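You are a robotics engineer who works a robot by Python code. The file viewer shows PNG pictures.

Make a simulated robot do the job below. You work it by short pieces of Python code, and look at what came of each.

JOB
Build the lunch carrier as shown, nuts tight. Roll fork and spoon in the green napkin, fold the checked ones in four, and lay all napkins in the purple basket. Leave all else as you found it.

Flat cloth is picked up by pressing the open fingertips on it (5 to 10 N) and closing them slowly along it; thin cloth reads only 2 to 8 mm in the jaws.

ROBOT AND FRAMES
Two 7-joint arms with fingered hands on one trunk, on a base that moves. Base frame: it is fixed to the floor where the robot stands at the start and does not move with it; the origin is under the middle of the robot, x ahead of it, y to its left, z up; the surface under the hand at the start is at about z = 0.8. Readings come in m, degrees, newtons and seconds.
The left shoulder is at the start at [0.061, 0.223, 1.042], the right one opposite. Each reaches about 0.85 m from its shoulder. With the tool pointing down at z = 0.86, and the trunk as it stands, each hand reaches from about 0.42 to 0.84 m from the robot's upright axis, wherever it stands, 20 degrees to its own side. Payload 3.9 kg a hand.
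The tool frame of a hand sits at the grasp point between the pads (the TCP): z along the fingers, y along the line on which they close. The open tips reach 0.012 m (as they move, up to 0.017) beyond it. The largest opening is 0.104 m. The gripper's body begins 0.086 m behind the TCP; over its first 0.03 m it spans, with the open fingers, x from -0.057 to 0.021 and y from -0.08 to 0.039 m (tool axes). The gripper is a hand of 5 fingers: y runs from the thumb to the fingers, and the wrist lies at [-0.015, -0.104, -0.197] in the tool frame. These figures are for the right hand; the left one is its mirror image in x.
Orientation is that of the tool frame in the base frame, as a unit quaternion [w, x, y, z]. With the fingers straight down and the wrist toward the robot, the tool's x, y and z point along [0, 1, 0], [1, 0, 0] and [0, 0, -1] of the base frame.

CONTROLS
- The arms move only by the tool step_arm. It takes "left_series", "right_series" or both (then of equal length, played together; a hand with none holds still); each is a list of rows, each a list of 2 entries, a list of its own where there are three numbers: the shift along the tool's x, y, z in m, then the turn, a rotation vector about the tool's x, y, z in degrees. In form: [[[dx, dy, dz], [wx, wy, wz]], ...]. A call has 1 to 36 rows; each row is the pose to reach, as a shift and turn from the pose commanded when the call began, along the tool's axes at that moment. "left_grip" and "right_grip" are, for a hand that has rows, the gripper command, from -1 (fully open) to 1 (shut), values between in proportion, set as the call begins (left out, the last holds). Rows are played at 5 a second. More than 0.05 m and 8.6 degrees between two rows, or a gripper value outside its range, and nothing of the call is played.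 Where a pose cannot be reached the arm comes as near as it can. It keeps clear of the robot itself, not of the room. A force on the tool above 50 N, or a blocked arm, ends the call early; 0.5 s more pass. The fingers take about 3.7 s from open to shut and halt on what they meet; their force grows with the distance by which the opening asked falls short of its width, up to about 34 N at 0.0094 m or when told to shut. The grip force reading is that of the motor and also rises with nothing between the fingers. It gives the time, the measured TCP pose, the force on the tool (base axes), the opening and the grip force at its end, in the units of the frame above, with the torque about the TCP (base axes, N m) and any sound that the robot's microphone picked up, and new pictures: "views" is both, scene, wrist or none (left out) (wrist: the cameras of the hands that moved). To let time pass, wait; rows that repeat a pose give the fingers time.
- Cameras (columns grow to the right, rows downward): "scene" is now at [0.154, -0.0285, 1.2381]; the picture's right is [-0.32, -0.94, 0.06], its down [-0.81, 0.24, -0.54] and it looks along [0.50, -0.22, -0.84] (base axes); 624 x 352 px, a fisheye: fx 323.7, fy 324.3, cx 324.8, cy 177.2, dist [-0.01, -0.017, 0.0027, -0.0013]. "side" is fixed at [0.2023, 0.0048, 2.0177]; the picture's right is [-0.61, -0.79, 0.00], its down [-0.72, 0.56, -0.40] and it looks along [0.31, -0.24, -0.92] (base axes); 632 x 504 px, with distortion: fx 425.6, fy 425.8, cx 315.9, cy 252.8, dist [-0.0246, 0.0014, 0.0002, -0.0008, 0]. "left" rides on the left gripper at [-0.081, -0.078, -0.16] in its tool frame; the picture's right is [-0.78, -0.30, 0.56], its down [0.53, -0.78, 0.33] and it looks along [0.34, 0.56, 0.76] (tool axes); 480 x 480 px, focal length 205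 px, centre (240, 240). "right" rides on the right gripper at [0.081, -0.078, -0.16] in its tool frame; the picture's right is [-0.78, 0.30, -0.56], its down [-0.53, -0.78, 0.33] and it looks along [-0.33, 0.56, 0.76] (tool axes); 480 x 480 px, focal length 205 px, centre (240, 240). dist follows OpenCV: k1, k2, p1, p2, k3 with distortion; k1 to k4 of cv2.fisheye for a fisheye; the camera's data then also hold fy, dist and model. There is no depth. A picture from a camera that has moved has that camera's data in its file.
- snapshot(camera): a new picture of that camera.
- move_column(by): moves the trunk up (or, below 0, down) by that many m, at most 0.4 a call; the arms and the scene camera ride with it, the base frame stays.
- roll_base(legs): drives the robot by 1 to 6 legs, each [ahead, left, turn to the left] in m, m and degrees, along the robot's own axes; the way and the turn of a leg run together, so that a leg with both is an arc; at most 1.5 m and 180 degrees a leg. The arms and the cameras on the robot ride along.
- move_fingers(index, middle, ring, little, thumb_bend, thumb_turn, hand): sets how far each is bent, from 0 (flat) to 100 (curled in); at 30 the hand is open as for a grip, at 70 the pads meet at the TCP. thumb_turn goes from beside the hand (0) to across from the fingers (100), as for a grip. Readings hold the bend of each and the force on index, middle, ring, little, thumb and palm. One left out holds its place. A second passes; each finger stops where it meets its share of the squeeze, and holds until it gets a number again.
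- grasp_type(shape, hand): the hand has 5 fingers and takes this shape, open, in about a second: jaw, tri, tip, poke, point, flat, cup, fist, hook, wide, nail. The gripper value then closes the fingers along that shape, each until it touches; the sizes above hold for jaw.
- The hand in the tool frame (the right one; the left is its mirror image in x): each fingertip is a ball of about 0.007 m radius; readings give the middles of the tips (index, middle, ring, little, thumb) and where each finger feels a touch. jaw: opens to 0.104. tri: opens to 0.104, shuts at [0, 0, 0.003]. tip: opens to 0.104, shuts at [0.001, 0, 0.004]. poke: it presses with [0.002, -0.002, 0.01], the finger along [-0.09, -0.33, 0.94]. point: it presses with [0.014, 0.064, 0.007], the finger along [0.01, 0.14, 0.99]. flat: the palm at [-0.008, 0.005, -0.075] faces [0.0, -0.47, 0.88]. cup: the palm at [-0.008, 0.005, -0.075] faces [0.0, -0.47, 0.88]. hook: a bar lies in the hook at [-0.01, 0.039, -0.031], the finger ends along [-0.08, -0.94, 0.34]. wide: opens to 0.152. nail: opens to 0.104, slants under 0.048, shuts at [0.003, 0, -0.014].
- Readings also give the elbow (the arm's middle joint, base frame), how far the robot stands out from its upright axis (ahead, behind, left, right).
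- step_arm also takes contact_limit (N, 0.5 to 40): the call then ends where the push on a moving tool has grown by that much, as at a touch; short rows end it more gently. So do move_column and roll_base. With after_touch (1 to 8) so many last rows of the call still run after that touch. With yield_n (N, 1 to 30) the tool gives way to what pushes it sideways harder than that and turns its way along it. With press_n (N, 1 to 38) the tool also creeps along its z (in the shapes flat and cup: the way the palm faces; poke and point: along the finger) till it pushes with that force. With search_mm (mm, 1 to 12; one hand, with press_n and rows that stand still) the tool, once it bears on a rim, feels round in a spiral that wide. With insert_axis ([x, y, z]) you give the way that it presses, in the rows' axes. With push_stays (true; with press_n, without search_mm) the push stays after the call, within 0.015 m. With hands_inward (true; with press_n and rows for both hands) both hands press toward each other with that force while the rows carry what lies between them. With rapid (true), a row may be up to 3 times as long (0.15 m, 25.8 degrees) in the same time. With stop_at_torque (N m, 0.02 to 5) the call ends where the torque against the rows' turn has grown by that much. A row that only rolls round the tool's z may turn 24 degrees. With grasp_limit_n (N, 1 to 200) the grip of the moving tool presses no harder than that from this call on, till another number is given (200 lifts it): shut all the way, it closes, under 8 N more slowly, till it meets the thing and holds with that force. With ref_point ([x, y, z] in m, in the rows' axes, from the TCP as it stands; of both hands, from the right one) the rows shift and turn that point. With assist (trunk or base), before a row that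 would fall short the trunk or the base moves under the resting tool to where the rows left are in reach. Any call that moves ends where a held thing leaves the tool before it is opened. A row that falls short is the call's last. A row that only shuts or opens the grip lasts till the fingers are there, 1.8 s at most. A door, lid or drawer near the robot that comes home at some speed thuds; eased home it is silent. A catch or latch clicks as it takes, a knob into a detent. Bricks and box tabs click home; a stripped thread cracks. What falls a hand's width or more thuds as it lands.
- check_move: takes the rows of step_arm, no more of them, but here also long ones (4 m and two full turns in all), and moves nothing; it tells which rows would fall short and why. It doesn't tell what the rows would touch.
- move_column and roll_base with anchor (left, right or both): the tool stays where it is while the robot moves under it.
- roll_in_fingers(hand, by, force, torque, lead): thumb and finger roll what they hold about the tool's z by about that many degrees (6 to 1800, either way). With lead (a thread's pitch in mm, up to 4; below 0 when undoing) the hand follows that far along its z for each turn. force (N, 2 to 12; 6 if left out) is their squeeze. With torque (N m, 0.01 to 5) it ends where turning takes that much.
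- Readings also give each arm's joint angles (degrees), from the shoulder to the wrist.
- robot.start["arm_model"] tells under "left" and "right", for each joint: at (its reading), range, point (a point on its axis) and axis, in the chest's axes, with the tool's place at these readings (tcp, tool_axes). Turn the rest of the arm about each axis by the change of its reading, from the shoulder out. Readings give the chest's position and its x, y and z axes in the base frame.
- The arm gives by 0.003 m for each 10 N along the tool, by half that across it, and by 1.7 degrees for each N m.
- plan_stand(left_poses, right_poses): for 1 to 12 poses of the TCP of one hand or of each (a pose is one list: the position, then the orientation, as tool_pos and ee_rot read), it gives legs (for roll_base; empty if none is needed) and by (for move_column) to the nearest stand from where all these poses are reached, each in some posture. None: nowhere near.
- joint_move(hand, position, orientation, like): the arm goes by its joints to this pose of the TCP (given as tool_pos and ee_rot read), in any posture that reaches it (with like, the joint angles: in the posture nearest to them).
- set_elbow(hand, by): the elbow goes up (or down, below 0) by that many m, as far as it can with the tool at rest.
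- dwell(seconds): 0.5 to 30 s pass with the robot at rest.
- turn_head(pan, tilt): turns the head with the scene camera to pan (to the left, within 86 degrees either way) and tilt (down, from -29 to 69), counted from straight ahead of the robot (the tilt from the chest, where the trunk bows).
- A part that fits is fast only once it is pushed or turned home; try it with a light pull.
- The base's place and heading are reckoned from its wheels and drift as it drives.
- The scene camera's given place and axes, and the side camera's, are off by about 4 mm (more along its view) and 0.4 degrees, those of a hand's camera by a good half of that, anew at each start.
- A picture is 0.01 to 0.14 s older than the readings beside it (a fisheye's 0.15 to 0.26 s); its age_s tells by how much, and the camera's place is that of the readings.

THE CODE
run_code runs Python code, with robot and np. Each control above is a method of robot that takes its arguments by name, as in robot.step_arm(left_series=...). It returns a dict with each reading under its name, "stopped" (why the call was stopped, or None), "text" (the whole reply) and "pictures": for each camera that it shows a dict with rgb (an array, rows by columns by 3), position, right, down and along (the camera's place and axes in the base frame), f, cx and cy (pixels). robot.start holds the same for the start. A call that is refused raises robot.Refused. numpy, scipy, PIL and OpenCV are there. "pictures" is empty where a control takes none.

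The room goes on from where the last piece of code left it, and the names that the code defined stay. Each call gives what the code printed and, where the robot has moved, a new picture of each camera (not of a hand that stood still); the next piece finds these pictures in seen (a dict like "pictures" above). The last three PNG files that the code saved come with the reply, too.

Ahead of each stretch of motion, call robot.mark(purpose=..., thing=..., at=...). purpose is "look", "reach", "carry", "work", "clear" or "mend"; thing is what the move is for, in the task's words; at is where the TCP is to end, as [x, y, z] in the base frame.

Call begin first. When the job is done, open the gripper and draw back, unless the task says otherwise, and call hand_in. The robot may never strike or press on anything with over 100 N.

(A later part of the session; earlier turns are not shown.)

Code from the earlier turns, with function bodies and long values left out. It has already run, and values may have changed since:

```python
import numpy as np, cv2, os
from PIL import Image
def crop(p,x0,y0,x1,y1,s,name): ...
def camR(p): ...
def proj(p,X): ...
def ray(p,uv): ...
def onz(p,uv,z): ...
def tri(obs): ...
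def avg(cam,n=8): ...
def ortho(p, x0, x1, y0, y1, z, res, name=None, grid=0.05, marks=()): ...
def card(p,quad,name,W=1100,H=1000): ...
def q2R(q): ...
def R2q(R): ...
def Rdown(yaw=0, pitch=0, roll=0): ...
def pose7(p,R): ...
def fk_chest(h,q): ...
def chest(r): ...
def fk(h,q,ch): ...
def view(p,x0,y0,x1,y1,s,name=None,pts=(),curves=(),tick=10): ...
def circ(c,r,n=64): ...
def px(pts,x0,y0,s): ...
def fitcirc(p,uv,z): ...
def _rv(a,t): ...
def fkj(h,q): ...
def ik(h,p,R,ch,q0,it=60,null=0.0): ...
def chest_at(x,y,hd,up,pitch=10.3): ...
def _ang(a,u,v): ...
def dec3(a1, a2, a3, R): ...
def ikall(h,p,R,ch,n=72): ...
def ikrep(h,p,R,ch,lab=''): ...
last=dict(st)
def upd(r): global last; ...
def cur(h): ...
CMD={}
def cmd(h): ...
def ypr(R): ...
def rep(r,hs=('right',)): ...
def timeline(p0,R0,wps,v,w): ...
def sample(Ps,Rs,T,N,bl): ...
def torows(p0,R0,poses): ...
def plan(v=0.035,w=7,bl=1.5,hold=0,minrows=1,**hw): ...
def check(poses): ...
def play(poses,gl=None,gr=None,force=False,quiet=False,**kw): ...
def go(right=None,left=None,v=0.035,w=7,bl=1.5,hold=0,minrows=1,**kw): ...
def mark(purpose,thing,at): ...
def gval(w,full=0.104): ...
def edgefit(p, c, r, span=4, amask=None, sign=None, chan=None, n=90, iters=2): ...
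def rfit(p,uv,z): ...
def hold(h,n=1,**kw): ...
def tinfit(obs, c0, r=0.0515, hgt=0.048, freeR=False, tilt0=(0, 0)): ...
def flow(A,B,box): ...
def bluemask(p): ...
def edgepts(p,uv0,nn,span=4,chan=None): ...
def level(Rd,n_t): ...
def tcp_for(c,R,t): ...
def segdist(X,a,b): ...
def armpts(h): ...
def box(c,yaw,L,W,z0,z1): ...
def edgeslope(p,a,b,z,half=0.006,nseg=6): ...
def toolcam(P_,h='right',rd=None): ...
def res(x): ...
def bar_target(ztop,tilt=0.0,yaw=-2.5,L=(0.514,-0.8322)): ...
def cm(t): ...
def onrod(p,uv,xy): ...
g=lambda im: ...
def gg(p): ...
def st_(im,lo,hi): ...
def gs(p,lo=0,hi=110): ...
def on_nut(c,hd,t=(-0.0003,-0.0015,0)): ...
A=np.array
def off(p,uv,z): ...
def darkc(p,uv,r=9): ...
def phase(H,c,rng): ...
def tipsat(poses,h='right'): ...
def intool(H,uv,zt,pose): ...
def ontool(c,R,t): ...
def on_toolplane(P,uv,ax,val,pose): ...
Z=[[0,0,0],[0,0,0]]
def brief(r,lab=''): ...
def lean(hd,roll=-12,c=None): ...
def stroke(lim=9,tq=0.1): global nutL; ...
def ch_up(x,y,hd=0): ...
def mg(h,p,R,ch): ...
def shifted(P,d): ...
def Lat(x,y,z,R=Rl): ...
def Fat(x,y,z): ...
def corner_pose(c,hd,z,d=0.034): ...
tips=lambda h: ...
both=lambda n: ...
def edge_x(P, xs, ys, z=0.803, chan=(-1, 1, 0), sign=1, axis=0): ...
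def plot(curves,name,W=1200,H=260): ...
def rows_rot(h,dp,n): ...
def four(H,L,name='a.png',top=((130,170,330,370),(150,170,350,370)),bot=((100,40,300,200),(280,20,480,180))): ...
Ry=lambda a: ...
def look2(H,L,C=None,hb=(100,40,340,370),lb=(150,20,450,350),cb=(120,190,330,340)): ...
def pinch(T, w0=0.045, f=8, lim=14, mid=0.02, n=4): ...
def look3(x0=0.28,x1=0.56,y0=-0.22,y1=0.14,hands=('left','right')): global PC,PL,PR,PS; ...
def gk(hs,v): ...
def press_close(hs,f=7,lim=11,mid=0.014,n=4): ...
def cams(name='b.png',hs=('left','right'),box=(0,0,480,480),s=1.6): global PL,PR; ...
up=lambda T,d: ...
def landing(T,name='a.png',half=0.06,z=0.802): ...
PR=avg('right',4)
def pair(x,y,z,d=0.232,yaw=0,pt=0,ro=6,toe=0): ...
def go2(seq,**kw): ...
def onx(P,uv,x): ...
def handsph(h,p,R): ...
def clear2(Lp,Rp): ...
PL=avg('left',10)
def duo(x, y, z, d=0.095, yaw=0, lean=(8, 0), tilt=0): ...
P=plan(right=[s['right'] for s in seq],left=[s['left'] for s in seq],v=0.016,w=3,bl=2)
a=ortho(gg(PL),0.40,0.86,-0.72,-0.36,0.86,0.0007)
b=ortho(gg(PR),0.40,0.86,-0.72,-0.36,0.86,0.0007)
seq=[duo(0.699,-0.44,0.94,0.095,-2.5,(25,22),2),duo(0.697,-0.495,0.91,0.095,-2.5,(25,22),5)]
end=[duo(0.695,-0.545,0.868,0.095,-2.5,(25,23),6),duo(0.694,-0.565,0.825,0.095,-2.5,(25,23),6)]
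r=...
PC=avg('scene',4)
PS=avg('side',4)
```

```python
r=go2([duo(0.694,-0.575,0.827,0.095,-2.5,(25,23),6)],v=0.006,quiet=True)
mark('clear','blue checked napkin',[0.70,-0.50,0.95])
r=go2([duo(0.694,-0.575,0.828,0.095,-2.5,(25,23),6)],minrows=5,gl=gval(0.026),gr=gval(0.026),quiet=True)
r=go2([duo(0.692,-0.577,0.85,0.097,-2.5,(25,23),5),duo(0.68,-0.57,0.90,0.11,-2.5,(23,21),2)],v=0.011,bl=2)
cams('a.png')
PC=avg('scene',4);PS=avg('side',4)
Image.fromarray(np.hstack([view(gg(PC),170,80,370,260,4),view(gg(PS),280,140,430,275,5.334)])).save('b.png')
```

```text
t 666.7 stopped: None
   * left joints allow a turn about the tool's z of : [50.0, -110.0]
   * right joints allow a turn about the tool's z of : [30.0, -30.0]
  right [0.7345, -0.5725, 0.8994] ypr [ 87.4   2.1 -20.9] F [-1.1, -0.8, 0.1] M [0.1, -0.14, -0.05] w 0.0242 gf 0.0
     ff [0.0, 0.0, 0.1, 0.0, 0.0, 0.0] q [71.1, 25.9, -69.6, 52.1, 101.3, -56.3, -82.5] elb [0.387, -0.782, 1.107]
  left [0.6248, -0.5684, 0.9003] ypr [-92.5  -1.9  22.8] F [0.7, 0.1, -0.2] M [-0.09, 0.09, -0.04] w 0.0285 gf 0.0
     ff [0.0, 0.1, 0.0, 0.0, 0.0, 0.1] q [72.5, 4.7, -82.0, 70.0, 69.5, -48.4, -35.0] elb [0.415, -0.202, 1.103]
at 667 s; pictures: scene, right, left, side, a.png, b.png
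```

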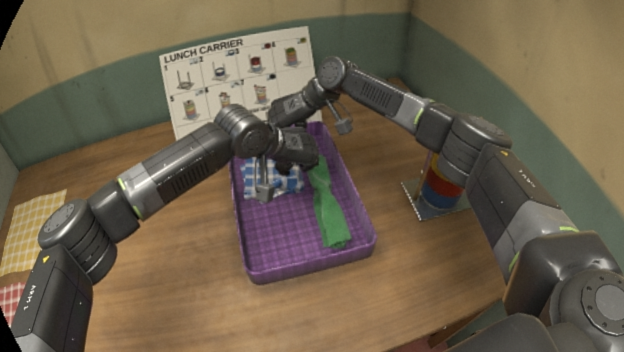

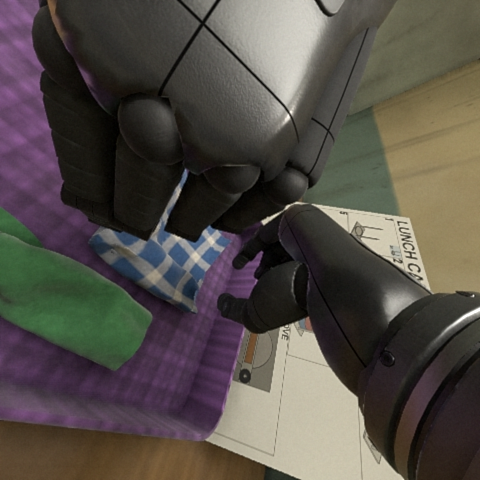

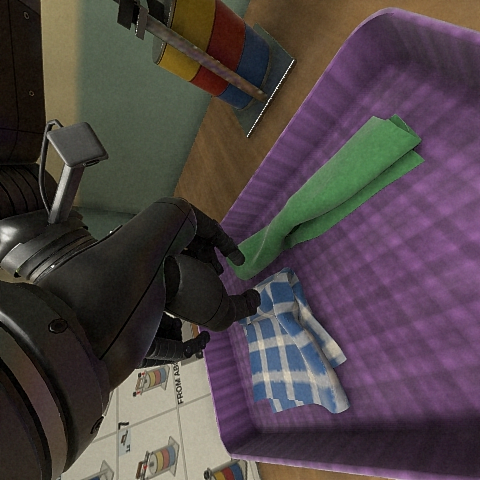

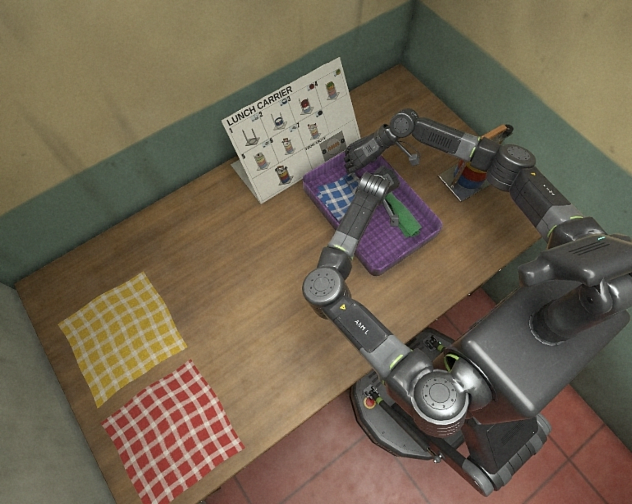

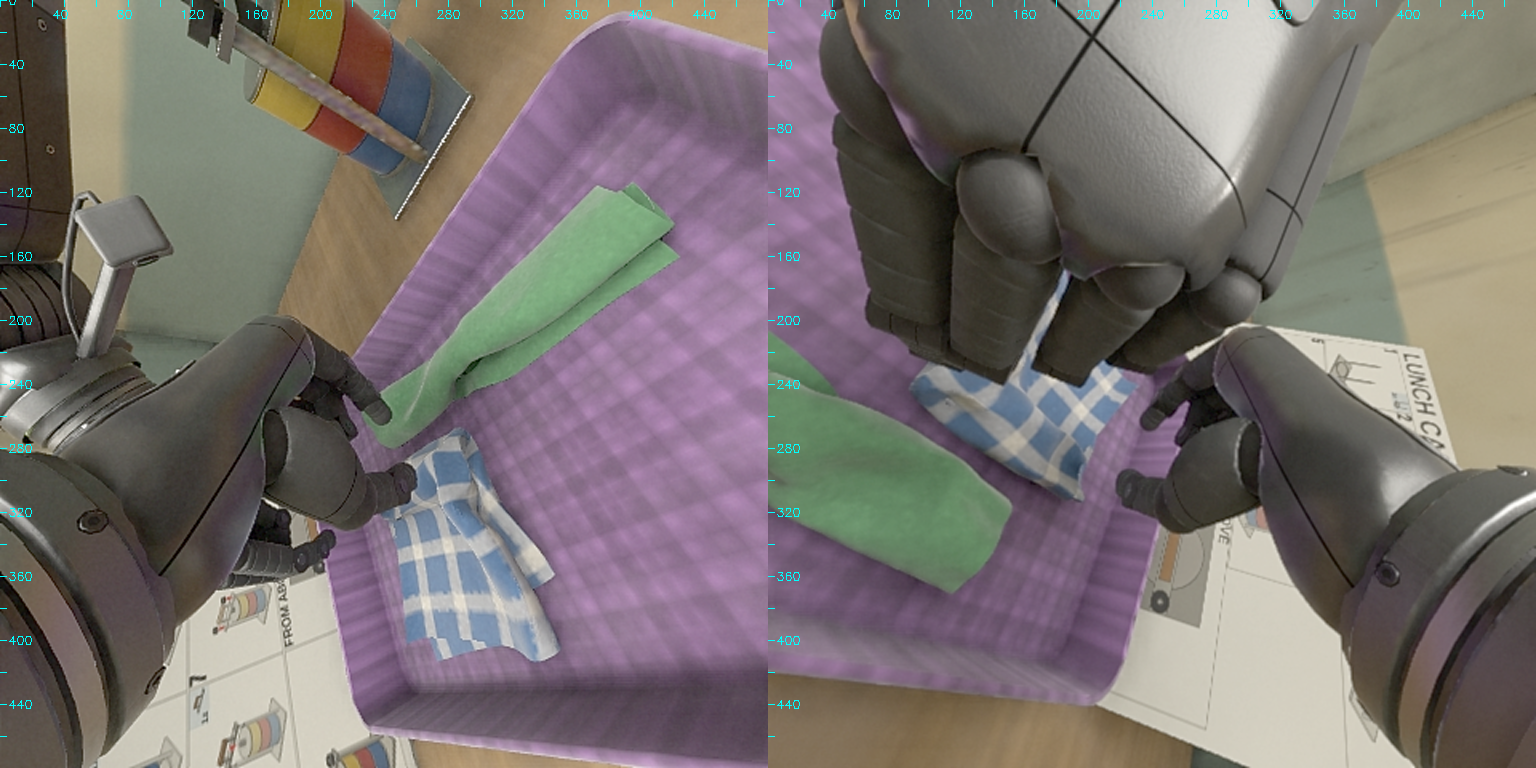

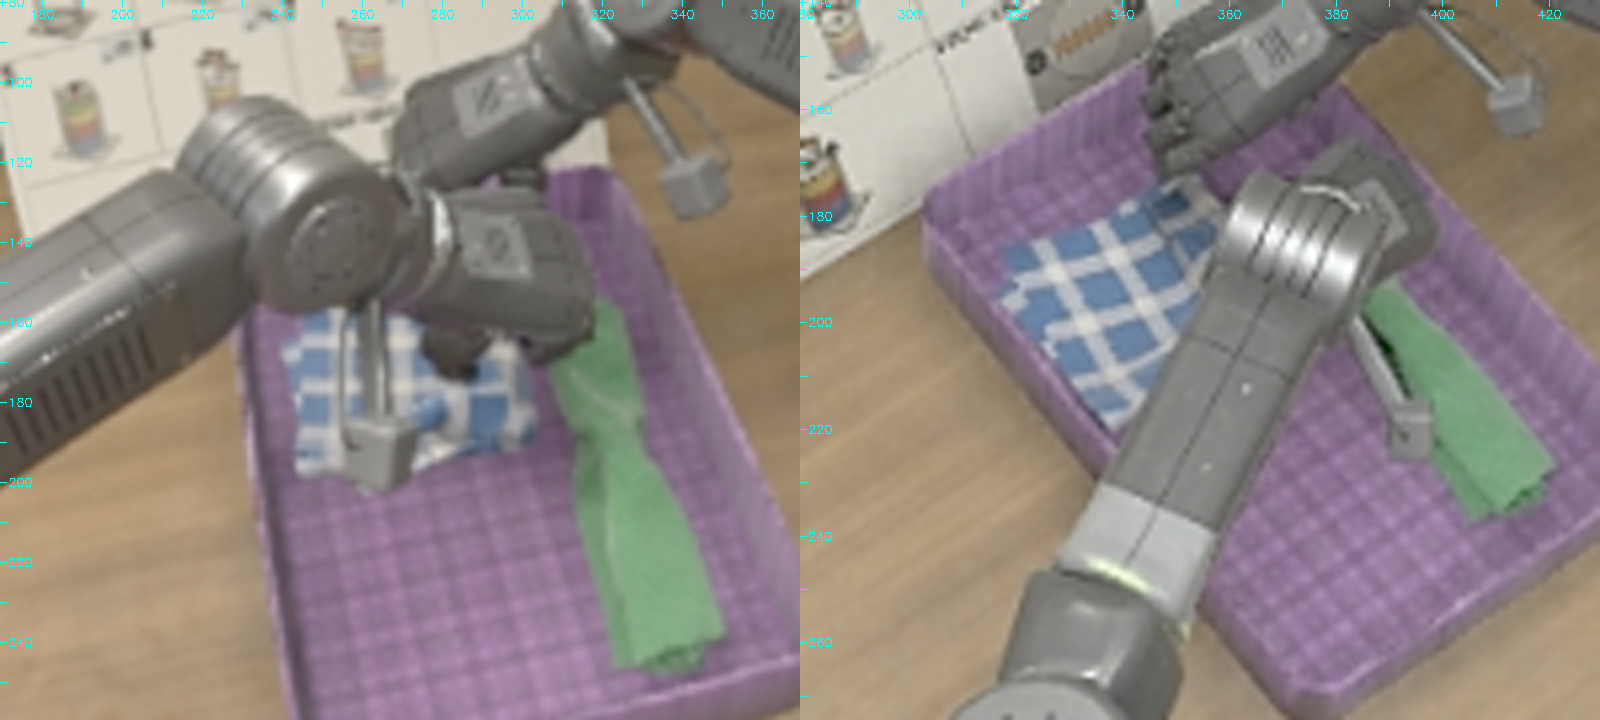

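```python
for bx,by,hd in [(0.087,-0.12,0),(0.087,-0.07,0),(0.087,-0.03,0),(0.087,-0.10,12),(0.087,-0.06,12)]:
    ch=ch_up(bx,by,hd); print(bx,by,hd)
    ikrep('left',A([0.645,0.398,0.812]),Rdown(0,-0.6,0),ch,'L yel')
    ikrep('right',A([0.64,0.168,0.812]),Rdown(0,-1,6),ch,'R yel')
    ikrep('right',A([0.64,0.168,0.812]),Rdown(10,-1,15),ch,'R yel15')
    ikrep('left',A([0.55,0.412,0.812]),Rdown(0,-0.6,0),ch,'L red')
    ikrep('right',A([0.55,0.178,0.812]),Rdown(0,-1,6),ch,'R red')
```

```text
0.087 -0.12 0
   L yel 58 mg 57 [ 48.  58. -59.  59.  79. -39.  -6.] elb [0.25 0.38 1.09] range y [0.15 0.38] z [0.97 1.21]
   R yel NONE
   R yel15 NONE
   L red 57 mg 64 [ 19.  72. -35.  80.  74. -37.   1.] elb [0.16 0.41 1.1 ] range y [0.13 0.42] z [0.93 1.25]
   R red NONE
0.087 -0.07 0
   L yel 57 mg 66 [ 50.  59. -65.  68.  69. -38.  10.] elb [0.25 0.43 1.1 ] range y [0.15 0.43] z [0.95 1.22]
   R yel NONE
   R yel15 NONE
   L red 56 mg 55 [ 26.  74. -47.  89.  63. -36.  19.] elb [0.17 0.46 1.11] range y [0.13 0.47] z [0.91 1.27]
   R red NONE
0.087 -0.03 0
   L yel 57 mg 70 [ 53.  59. -72.  74.  62. -38.  23.] elb [0.26 0.47 1.1 ] range y [0.15 0.47] z [0.94 1.23]
   R yel 10 mg 1 [ 64. -22. -89.  36.  35. -58.  75.] elb [ 0.37 -0.11  1.08] range y [-0.11 -0.11] z [1.06 1.11]
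   R yel15 26 mg 11 [ 65. -12. -91.  46.  43. -46.  69.] elb [ 0.39 -0.16  1.08] range y [-0.16 -0.11] z [1.   1.17]
   L red 57 mg 49 [ 36.  74. -62.  95.  54. -36.  33.] elb [0.18 0.5  1.12] range y [0.13 0.51] z [0.9  1.28]
   R red 21 mg 8 [ 58. -15. -89.  63.  24. -74.  88.] elb [ 0.37 -0.15  1.05] range y [-0.15 -0.11] z [0.97 1.16]
0.087 -0.1 12
   L yel 58 mg 43 [ 63.  39. -74.  45.  83. -39. -10.] elb [0.26 0.36 1.09] range y [0.19 0.36] z [1.01 1.18]
   R yel 9 mg 1 [ 66. -22. -90.  26.  38. -57.  79.] elb [ 0.39 -0.12  1.09] range y [-0.12 -0.11] z [1.08 1.11]
   R yel15 27 mg 13 [ 66. -10. -91.  43.  41. -48.  77.] elb [ 0.42 -0.18  1.08] range y [-0.18 -0.13] z [1.01 1.17]
   L red 57 mg 71 [ 54.  58. -72.  73.  74. -37.   4.] elb [0.16 0.42 1.1 ] range y [0.14 0.42] z [0.94 1.23]
   R red 20 mg 8 [ 61. -15. -89.  54.  27. -75.  93.] elb [ 0.4  -0.15  1.06] range y [-0.15 -0.12] z [0.99 1.16]
0.087 -0.06 12
   L yel 58 mg 53 [ 63.  40. -79.  55.  75. -38.   4.] elb [0.25 0.41 1.09] range y [0.18 0.41] z [0.98 1.2 ]
   R yel 28 mg 13 [ 66. -10. -89.  47.  34. -64.  85.] elb [ 0.42 -0.14  1.08] range y [-0.14 -0.09] z [1.   1.18]
   R yel15 31 mg 22 [ 65.  -1. -89.  56.  37. -51.  80.] elb [ 0.44 -0.19  1.07] range y [-0.19 -0.1 ] z [0.98 1.19]
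   L red 56 mg 64 [ 58.  58. -79.  80.  66. -36.  17.] elb [0.16 0.46 1.11] range y [0.14 0.46] z [0.93 1.24]
   R red 28 mg 16 [ 61.  -7. -89.  67.  26. -78.  96.] elb [ 0.42 -0.16  1.05] range y [-0.16 -0.08] z [0.96 1.22]
at 667 s; pictures: none, as the robot has not moved
```

```python
mark('reach','yellow checked napkin',[0.71,0.175,0.83])
wl=[(A([0.605,-0.50,0.935]),Rdown(-88,0,18)),(A([0.60,-0.32,0.935]),Rdown(-45,0,8)),(A([0.66,-0.09,0.90]),Rdown(0,0,0))]
wr=[(A([0.725,-0.572,0.93]),Rdown(87,0,-19),0.008),(A([0.66,-0.56,0.94]),Rdown(55,0,-8),0.02),(A([0.56,-0.52,0.93]),Rdown(0,0,5))]
P=plan(right=wr,left=wl,v=0.04,w=7,bl=2)
print(min(clear2(l,r_) for l,r_ in zip(P['left'],P['right'])),len(P['left']))
r=play(P,gl=gval(0.095),gr=gval(0.038))
r=upd(robot.roll_base(legs=[[0.0,0.22,0]])); CMD.clear(); rep(r,('right','left')); print(r['robot x, y, heading'],r['stands out'])
PC=avg('scene',10);PS=avg('side',10);PL=avg('left',6)
S=gg(shifted(PS,[-0.003,-0.007,0]))
Image.fromarray(np.hstack([ortho(S,0.42,0.85,-0.72,-0.39,0.812,0.0005),ortho(gg(shifted(PC,[0,-0.013,0])),0.42,0.85,-0.72,-0.39,0.812,0.0005)])).save('a.png')
Image.fromarray(np.hstack([ortho(S,0.55,0.95,0.08,0.48,0.802,0.0007),ortho(gg(PL),0.55,0.95,0.08,0.48,0.802,0.0007)])).save('b.png')
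```

```text
(np.float64(0.027), 5, 7) 19
t 671.8 stopped: None
   * left joints allow a turn about the tool's z of : [90.0, -130.0]
   * right joints allow a turn about the tool's z of : [110.0, -220.0]
  right [0.5605, -0.5201, 0.93] ypr [0.2 0.1 4.9] F [-0.5, -0.4, 0.2] M [0.06, -0.07, 0.01] w 0.0347 gf 0.1
     ff [0.0, 0.1, 0.0, 0.1, 0.1, 0.0] q [69.5, 37.4, -79.2, 114.2, 38.6, -80.1, 77.4] elb [0.354, -0.839, 1.108]
  left [0.6597, -0.0902, 0.9007] ypr [0.2 0.1 0.2] F [0.2, -0.5, -0.1] M [0.04, 0.03, 0.03] w 0.0948 gf 0.0
     ff [0.0, 0.0, 0.0, 0.0, 0.0, 0.0] q [63.2, 56.6, -68.6, 88.2, 53.7, -55.8, 36.6] elb [0.281, 0.054, 1.12]
t 674.1 stopped: None
  right [0.5617, -0.2945, 0.9301] ypr [0.2 0.1 4.9] F [-0.2, -0.7, 0.3] M [0.09, -0.01, 0.05] w 0.0347 gf 0.0
     ff [0.0, 0.0, 0.1, 0.0, 0.1, 0.0] q [69.5, 37.4, -79.3, 114.2, 38.6, -80.2, 77.5] elb [0.355, -0.614, 1.108]
  left [0.6606, 0.1353, 0.9004] ypr [ 0.2 -0.   0. ] F [0.1, 0.0, 0.0] M [-0.02, 0.02, 0.0] w 0.0948 gf 0.1
     ff [0.0, 0.0, 0.1, 0.0, 0.0, 0.0] q [63.1, 56.7, -68.5, 88.2, 54.0, -55.8, 36.5] elb [0.282, 0.279, 1.12]
[0.0875, -0.2073, -0.3] [0.63, 0.36, 0.56, 0.47]
at 674 s; pictures: scene, right, left, side, a.png, b.png
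```

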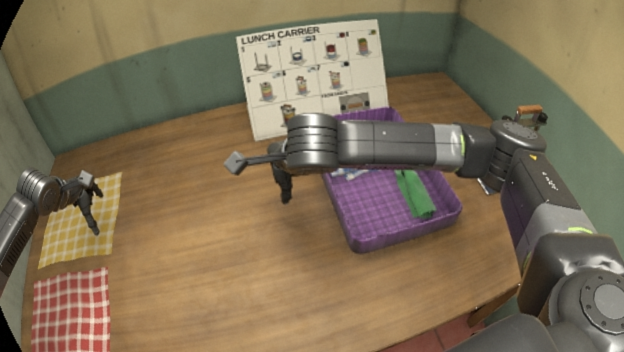

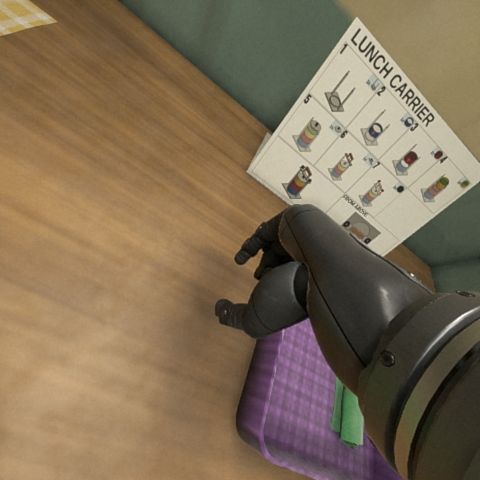

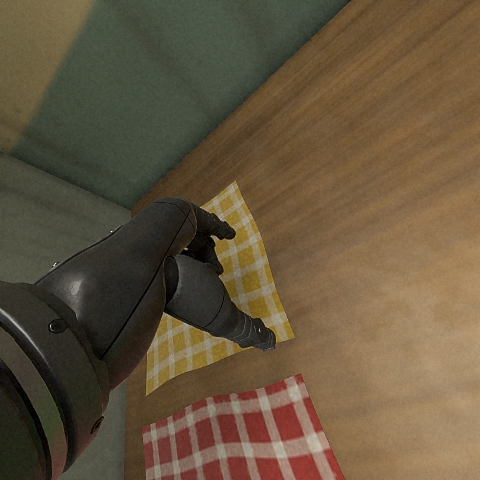

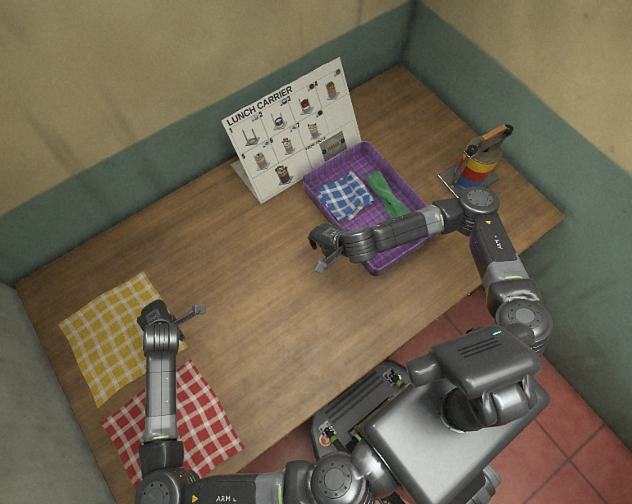

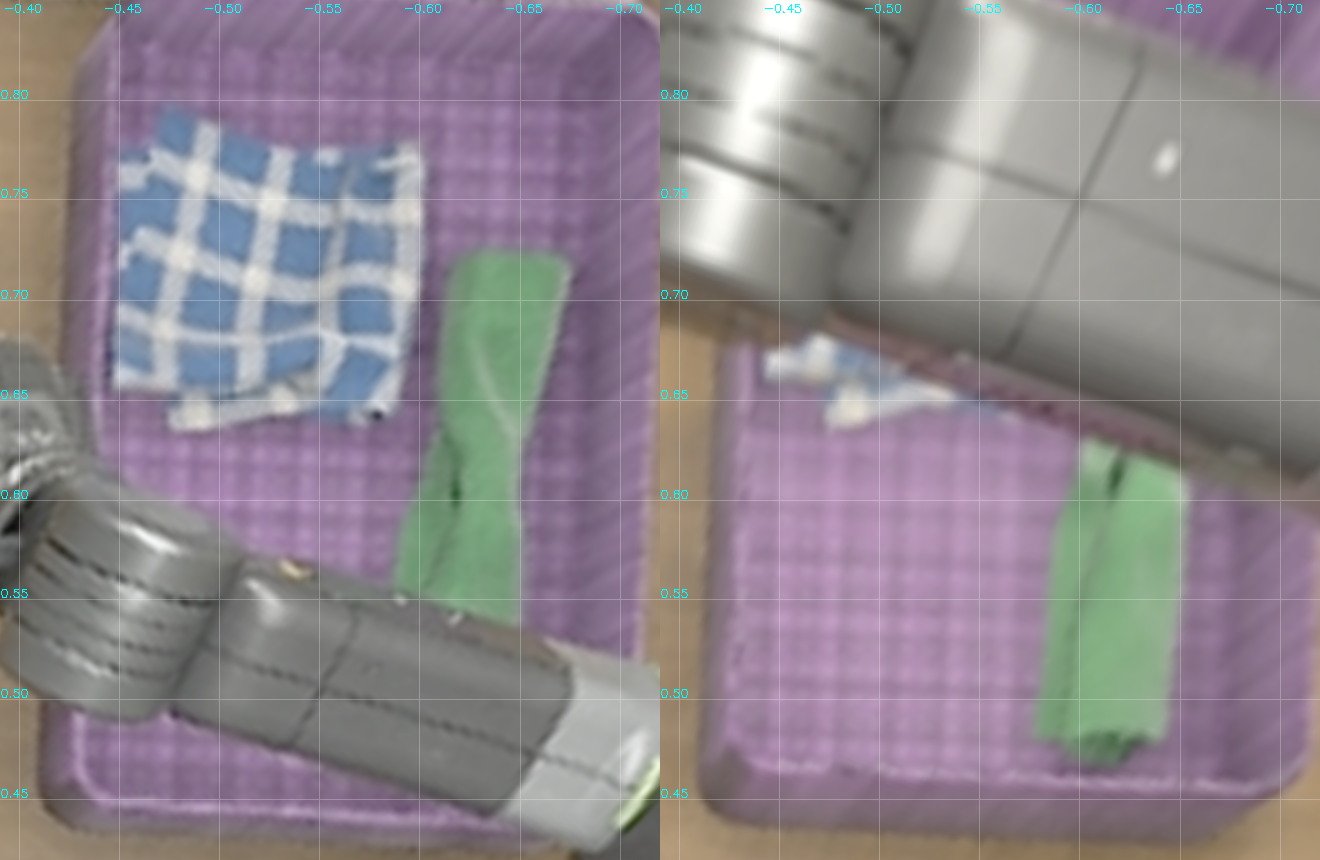

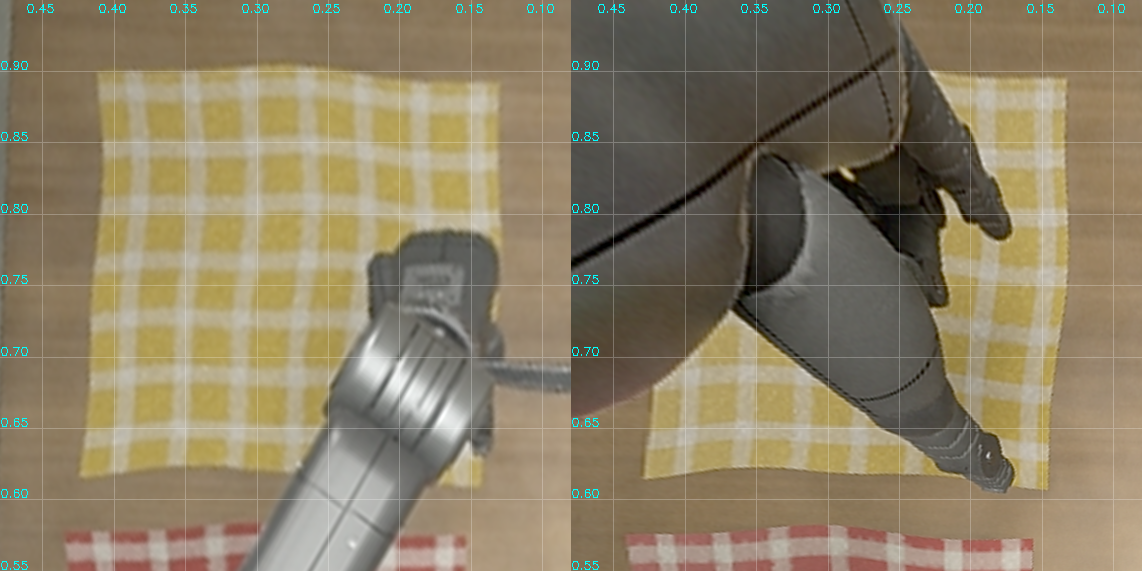

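```python
T=(A([0.745,0.168,0.815]),Rdown(0,-0.5,0))
mark('reach','yellow checked napkin',T[0])
r=go(left=[(A([0.735,0.163,0.85]),T[1]),up(T,0.008),T+(0.005,)],v=0.018,quiet=True)
r=upd(robot.step_arm(left_series=[Z]*4,press_n=5)); rep(r,('left',)); print(r['left_fingertips']); CMD.pop('left',None)
cams('a.png',hs=('left',))
```

```text
t 678.5 stopped: None
   * left_mean force : [0.05, 0.02, 1.77]
   * right_mean force : [-0.52, -0.8, 0.05]
   * left joints allow a turn about the tool's z of : [20.0, -70.0]
  left [0.7453, 0.1677, 0.8104] ypr [ 0.1 -0.2  0. ] F [-0.5, 0.1, 4.4] M [0.03, -0.06, 0.02] w 0.0948 gf 0.0
     ff [0.2, 0.0, 0.0, 0.1, 0.1, 0.1] q [62.1, 37.5, -66.8, 46.8, 63.6, -41.3, 10.8] elb [0.346, 0.2, 1.08]
[[0.0001, 0.0537, 0.0041], [0.0088, -0.0026, -0.0469], [0.0252, -0.0072, -0.0567], [0.0366, -0.0078, -0.0621], [0.0007, -0.0544, 0.0032]]
at 678 s; pictures: scene, left, side, a.png
```

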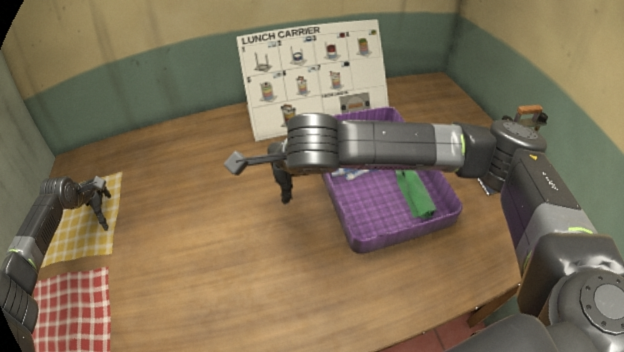

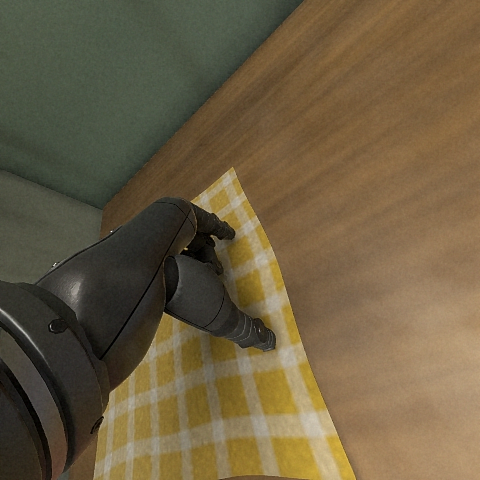

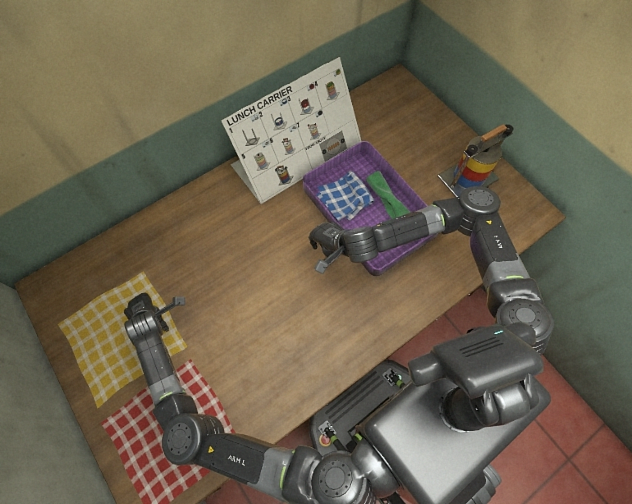

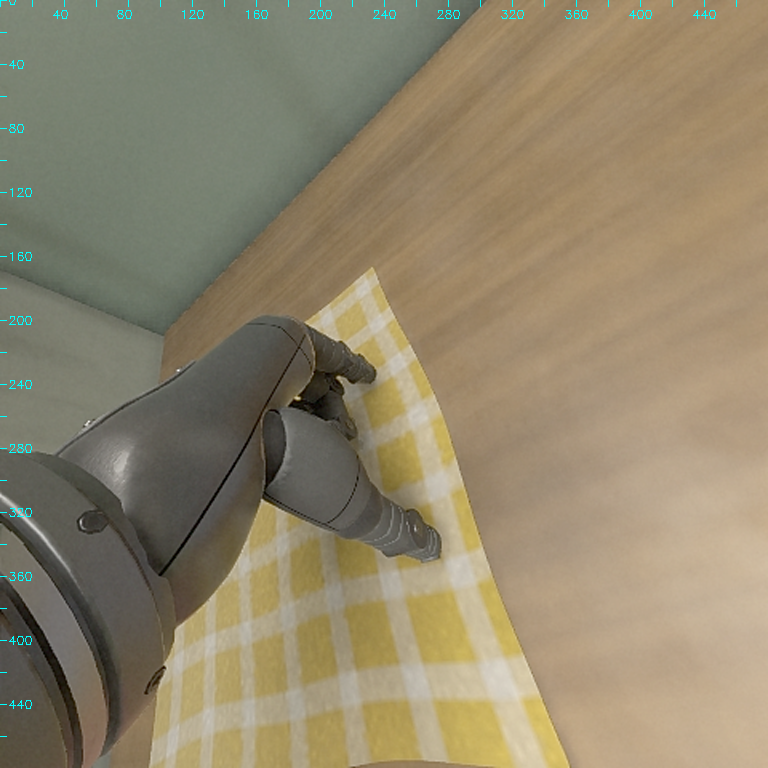

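```python
p,R=cur('left')
mark('carry','yellow checked napkin',[0.72,-0.148,0.811])
r=go(left=[(p+[0,-0.10,0],R)],v=0.014,press_n=4)
PS=avg('side',4);ortho(gg(shifted(PS,[-0.003,-0.007,0])),0.52,0.95,-0.1,0.48,0.802,0.0007,'a.png');
```

```text
t 680.8 stopped: None
   * left joints allow a turn about the tool's z of : [40.0, -70.0]
  left [0.7452, 0.0685, 0.8099] ypr [ 0.2 -0.3  0.2] F [0.3, 1.1, 3.6] M [-0.01, 0.04, 0.0] w 0.0959 gf 0.1
     ff [0.0, 0.0, 0.0, 0.0, 0.3, 0.1] q [61.5, 32.3, -68.7, 56.3, 48.9, -46.7, 30.3] elb [0.358, 0.175, 1.07]
at 681 s; pictures: scene, left, side, a.png
```

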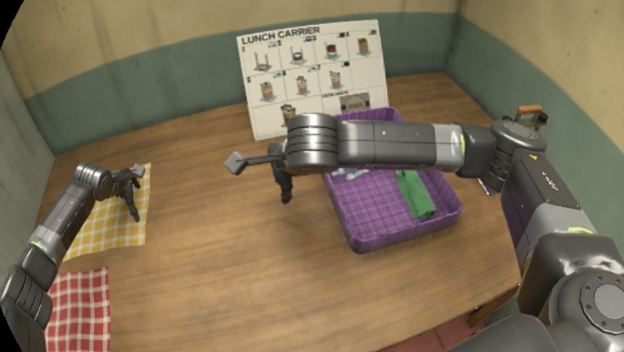

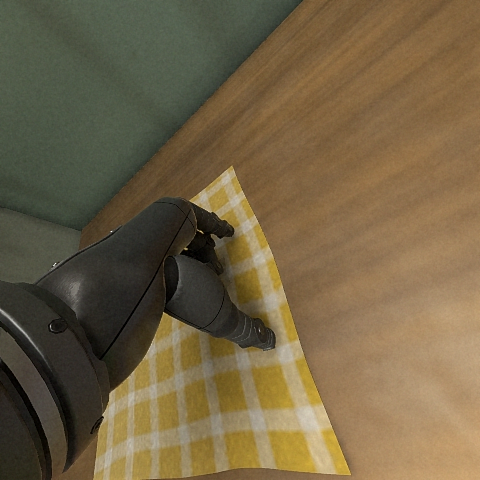

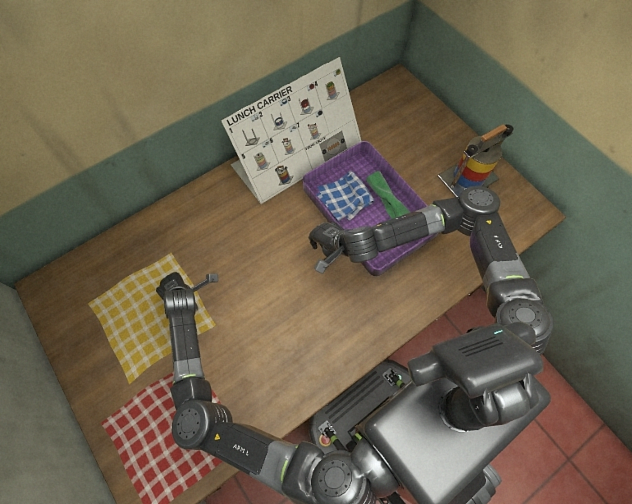

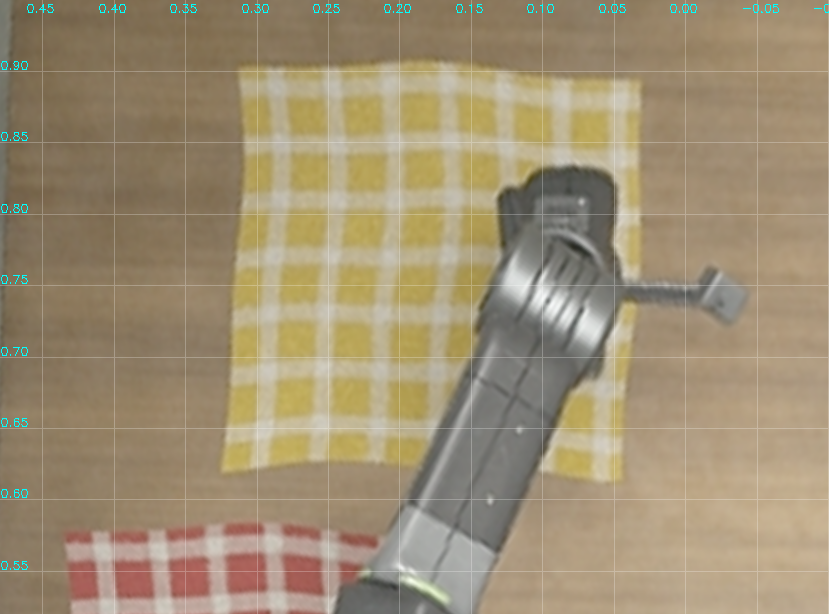

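```python
p,R=cur('left')
R=Rdown(0,-0.4,0)
P=plan(left=[(A([0.745,-0.10,p[2]]),R),(A([0.722,-0.146,p[2]]),R)],v=0.022,bl=2)
print(min(clear2(l,cur('right')) for l in P['left']))
r=play(P,press_n=4)
p,R=cur('left')
mark('reach','yellow checked napkin',[0.62,0.085,0.82])
r=go(left=[(p+[0,0,0.02],R,0.01),(A([0.69,-0.08,0.865]),R),(A([0.625,0.08,0.85]),Rdown(0,-0.6,-3))],
     right=[(cur('right')[0],cur('right')[1]),(A([0.575,-0.26,0.905]),Rdown(0,-1,4),0.008),(A([0.61,-0.16,0.85]),Rdown(0,-1.3,3))],v=0.03,w=3,gl=gval(0.038),bl=2)
PL=avg('left',6);PR=avg('right',6);PS=avg('side',4)
kw=dict(x0=0.54,x1=0.92,y0=-0.23,y1=0.16,z=0.802,res=0.0007)
Image.fromarray(np.hstack([ortho(gg(PL),**kw),ortho(gg(PR),**kw),ortho(gg(shifted(PS,[-0.003,-0.007,0])),**kw)])).save('a.png')
TL=(A([0.62,0.085,0.815]),Rdown(0,-0.6,-3));TR=(A([0.612,-0.152,0.815]),Rdown(0,-1.3,3))
landing({'left':TL,'right':TR},'b.png')
```

```text
(np.float64(0.052), 13, 3)
t 683.8 stopped: None
   * left joints allow a turn about the tool's z of : [60.0, -50.0]
  left [0.7215, -0.1472, 0.81] ypr [ 0.2 -0.5  0.2] F [0.2, 1.0, 4.2] M [0.01, 0.08, 0.0] w 0.0932 gf 0.1
     ff [0.0, 0.0, 0.0, 0.1, 0.1, 0.0] q [60.8, 11.6, -70.3, 58.8, 29.7, -60.0, 52.7] elb [0.388, 0.063, 1.047]
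t 686.9 stopped: None
   * left joints allow a turn about the tool's z of : [120.0, -150.0]
   * right joints allow a turn about the tool's z of : [80.0, -120.0]
  right [0.6104, -0.1591, 0.8494] ypr [ 0.  -1.6  2.9] F [-0.5, -0.5, 0.2] M [0.05, -0.06, 0.01] w 0.0347 gf 0.1
     ff [0.1, 0.0, 0.1, 0.0, 0.0, 0.1] q [66.1, 9.7, -84.2, 82.6, 31.5, -75.6, 77.6] elb [0.398, -0.467, 1.068]
  left [0.6255, 0.0816, 0.8471] ypr [-0.3 -0.5 -3.1] F [0.2, 0.0, 0.1] M [-0.02, 0.05, -0.01] w 0.0386 gf 0.0
     ff [0.2, 0.0, 0.0, 0.0, 0.0, 0.1] q [51.4, 54.4, -63.5, 95.1, 44.4, -55.1, 45.8] elb [0.27, 0.2709, 1.08]
at 687 s; pictures: scene, right, left, side, a.png, b.png
```

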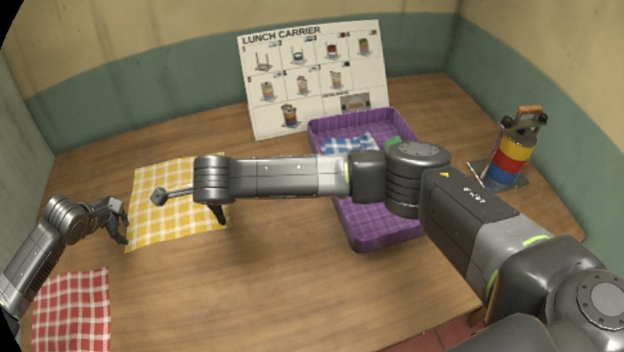

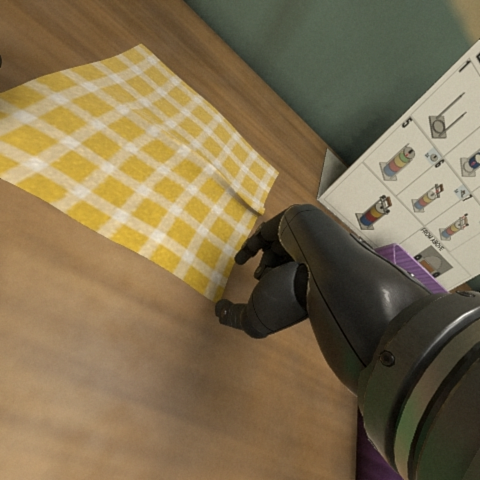

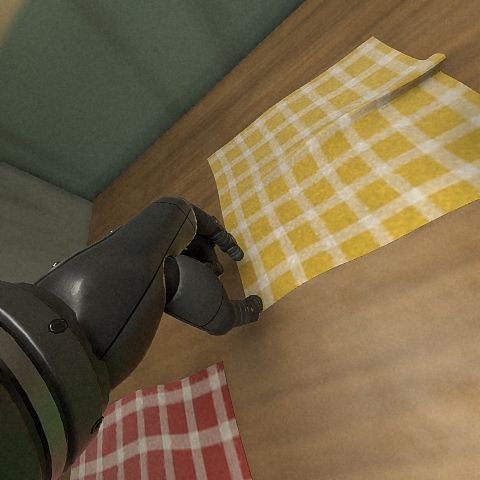

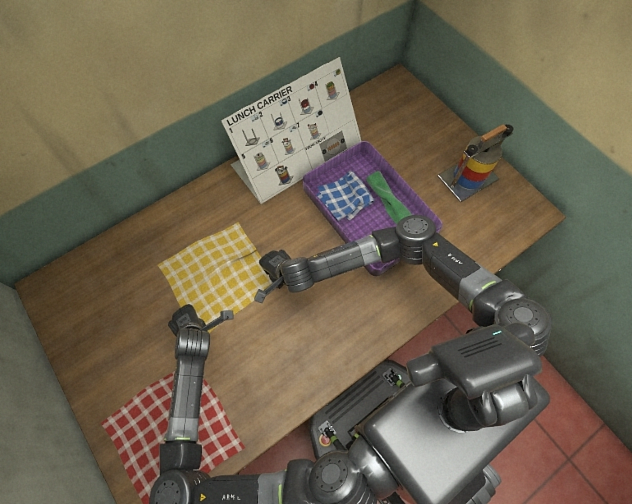

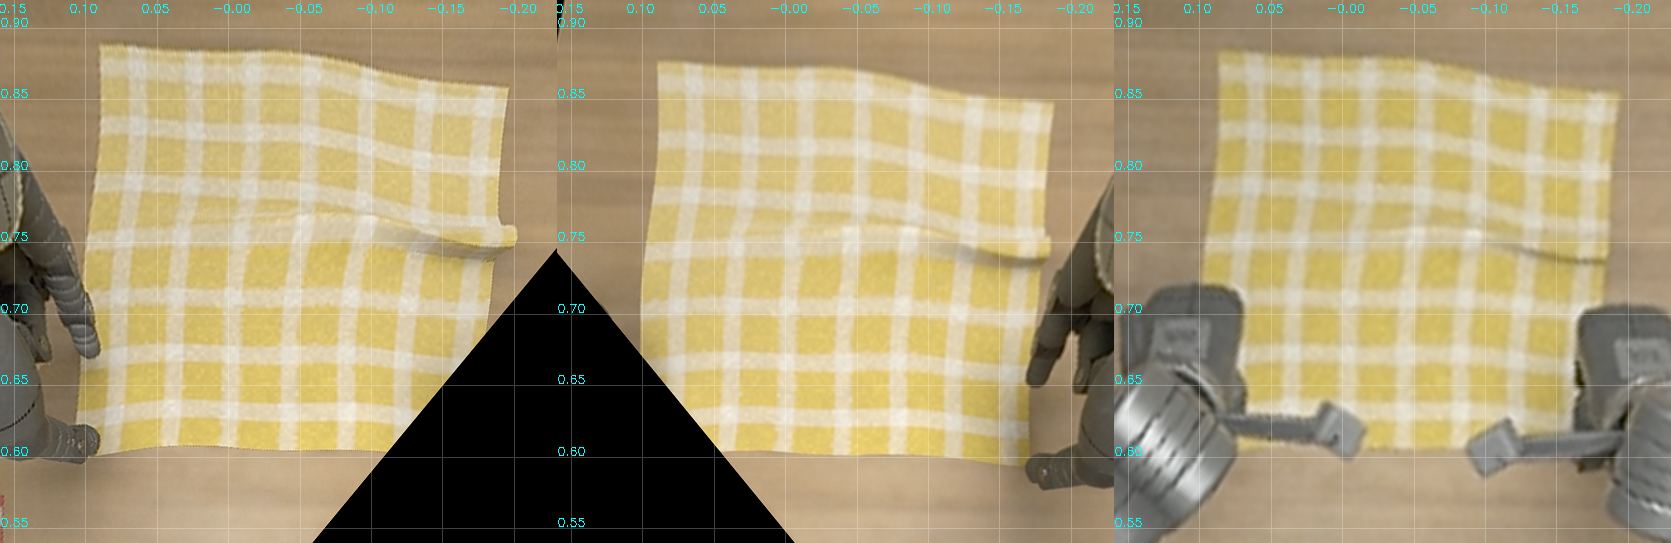

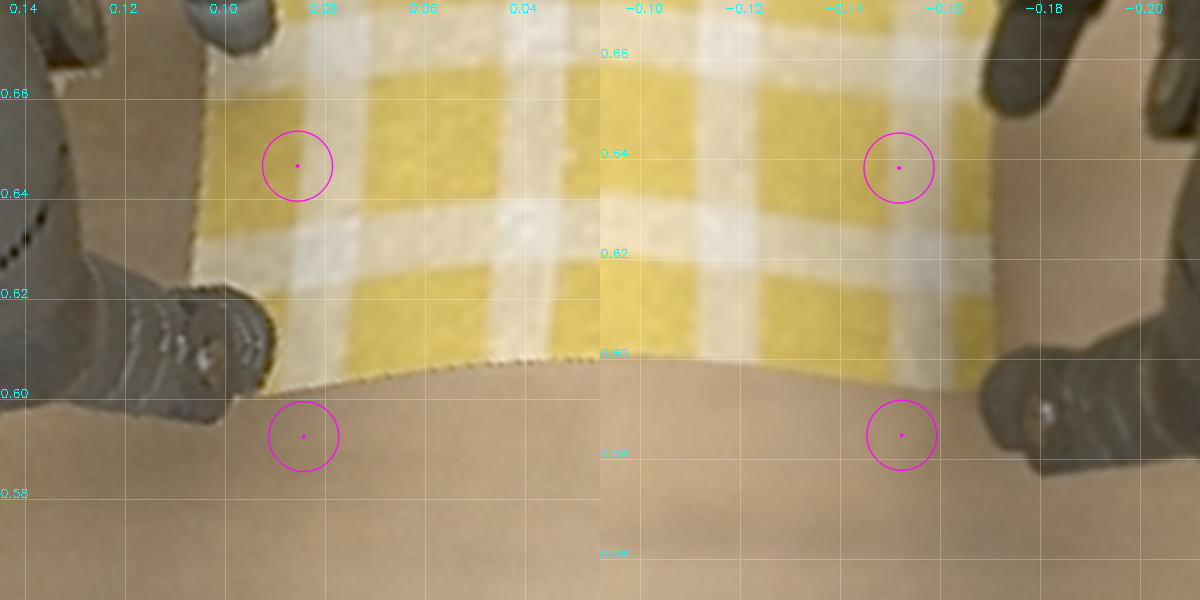

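```python
TL=(A([0.631,0.083,0.815]),Rdown(0,-0.7,-3));TR=(A([0.6235,-0.148,0.815]),Rdown(-1,-1.3,3))
r=go(right=[up(TR,0.01),TR+(0.004,)],left=[up(TL,0.01),TL+(0.004,)],v=0.008,quiet=True,gl=gval(0.036),gr=gval(0.038))
press_close(['left','right'],f=8,lim=12)
pl,Rl=cur('left');pr,Rr=cur('right')
ok=all(last[h+'_grip_width']>0.003 for h in('left','right'))
if ok:
    mark('work','yellow checked napkin',pr+[-0.02,0,0.04])
    r=go(right=[(pr+[0,0,0.012],Rr,0.004),(pr+[-0.015,0,0.04],Rr)],left=[(pl+[0,0,0.012],Rl,0.004),(pl+[-0.015,0,0.04],Rl)],v=0.009)
cams(box=(0,60,340,400),s=2.3)
```

```text
left press [0.6312, 0.084, 0.8097] [0.1, -0.3, 5.1] [0.0, 0.1, 0.0, 0.1, 0.1, 0.0] 0.0265 [-0.002, 0.0127, 0.0012] [-0.0006, -0.0121, 0.0007]
right press [0.6249, -0.1463, 0.8116] [-1.2, -2.4, 7.6] [3.0, 0.0, 0.0, 0.0, 1.6, 0.0] 0.0378 [-0.0001, 0.0244, 0.0032] [-0.0005, -0.027, 0.0032]
left shut 692.6 [0.6324, 0.0835, 0.8106] [0.9, -0.1, 9.1] w 0.0082 gf 11.9 [-0.0029, 0.0062, 0.0018] [-0.0002, -0.0065, 0.0005]
right shut 692.6 [0.6241, -0.1456, 0.8108] [-0.3, -0.1, 5.6] w 0.009 gf 11.8 [0.0023, 0.0078, 0.0017] [0.0015, -0.0086, 0.0022]
t 694.2 stopped: stopped in row 7 (left hand): the held thing left the tool; the commanded pose is now the measured one
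   * left joints allow a turn about the tool's z of : [110.0, -150.0]
   * right joints allow a turn about the tool's z of : [60.0, -110.0]
   * stopped in row 7 (left hand) : the held thing left the tool; the commanded pose is now the measured one
  right [0.6165, -0.1461, 0.8341] ypr [-1.  -1.1  3. ] F [-0.4, -0.3, -0.1] M [0.05, -0.07, 0.01] w 0.009 gf 11.6
     ff [0.1, 0.0, 0.1, 0.1, 0.1, 0.0] q [65.0, 6.6, -85.0, 77.7, 29.8, -73.7, 78.7] elb [0.396, -0.449, 1.062]
  left [0.6234, 0.0845, 0.8314] ypr [-0.2 -1.  -3.4] F [0.0, 0.0, 0.1] M [-0.01, 0.03, 0.0] w 0.0 gf 2.0
     ff [0.0, 0.0, 0.0, 0.1, 0.1, 0.1] q [49.5, 53.9, -63.1, 93.5, 43.9, -53.2, 45.2] elb [0.267, 0.27, 1.074]
at 694 s; pictures: scene, right, left, side, b.png
```

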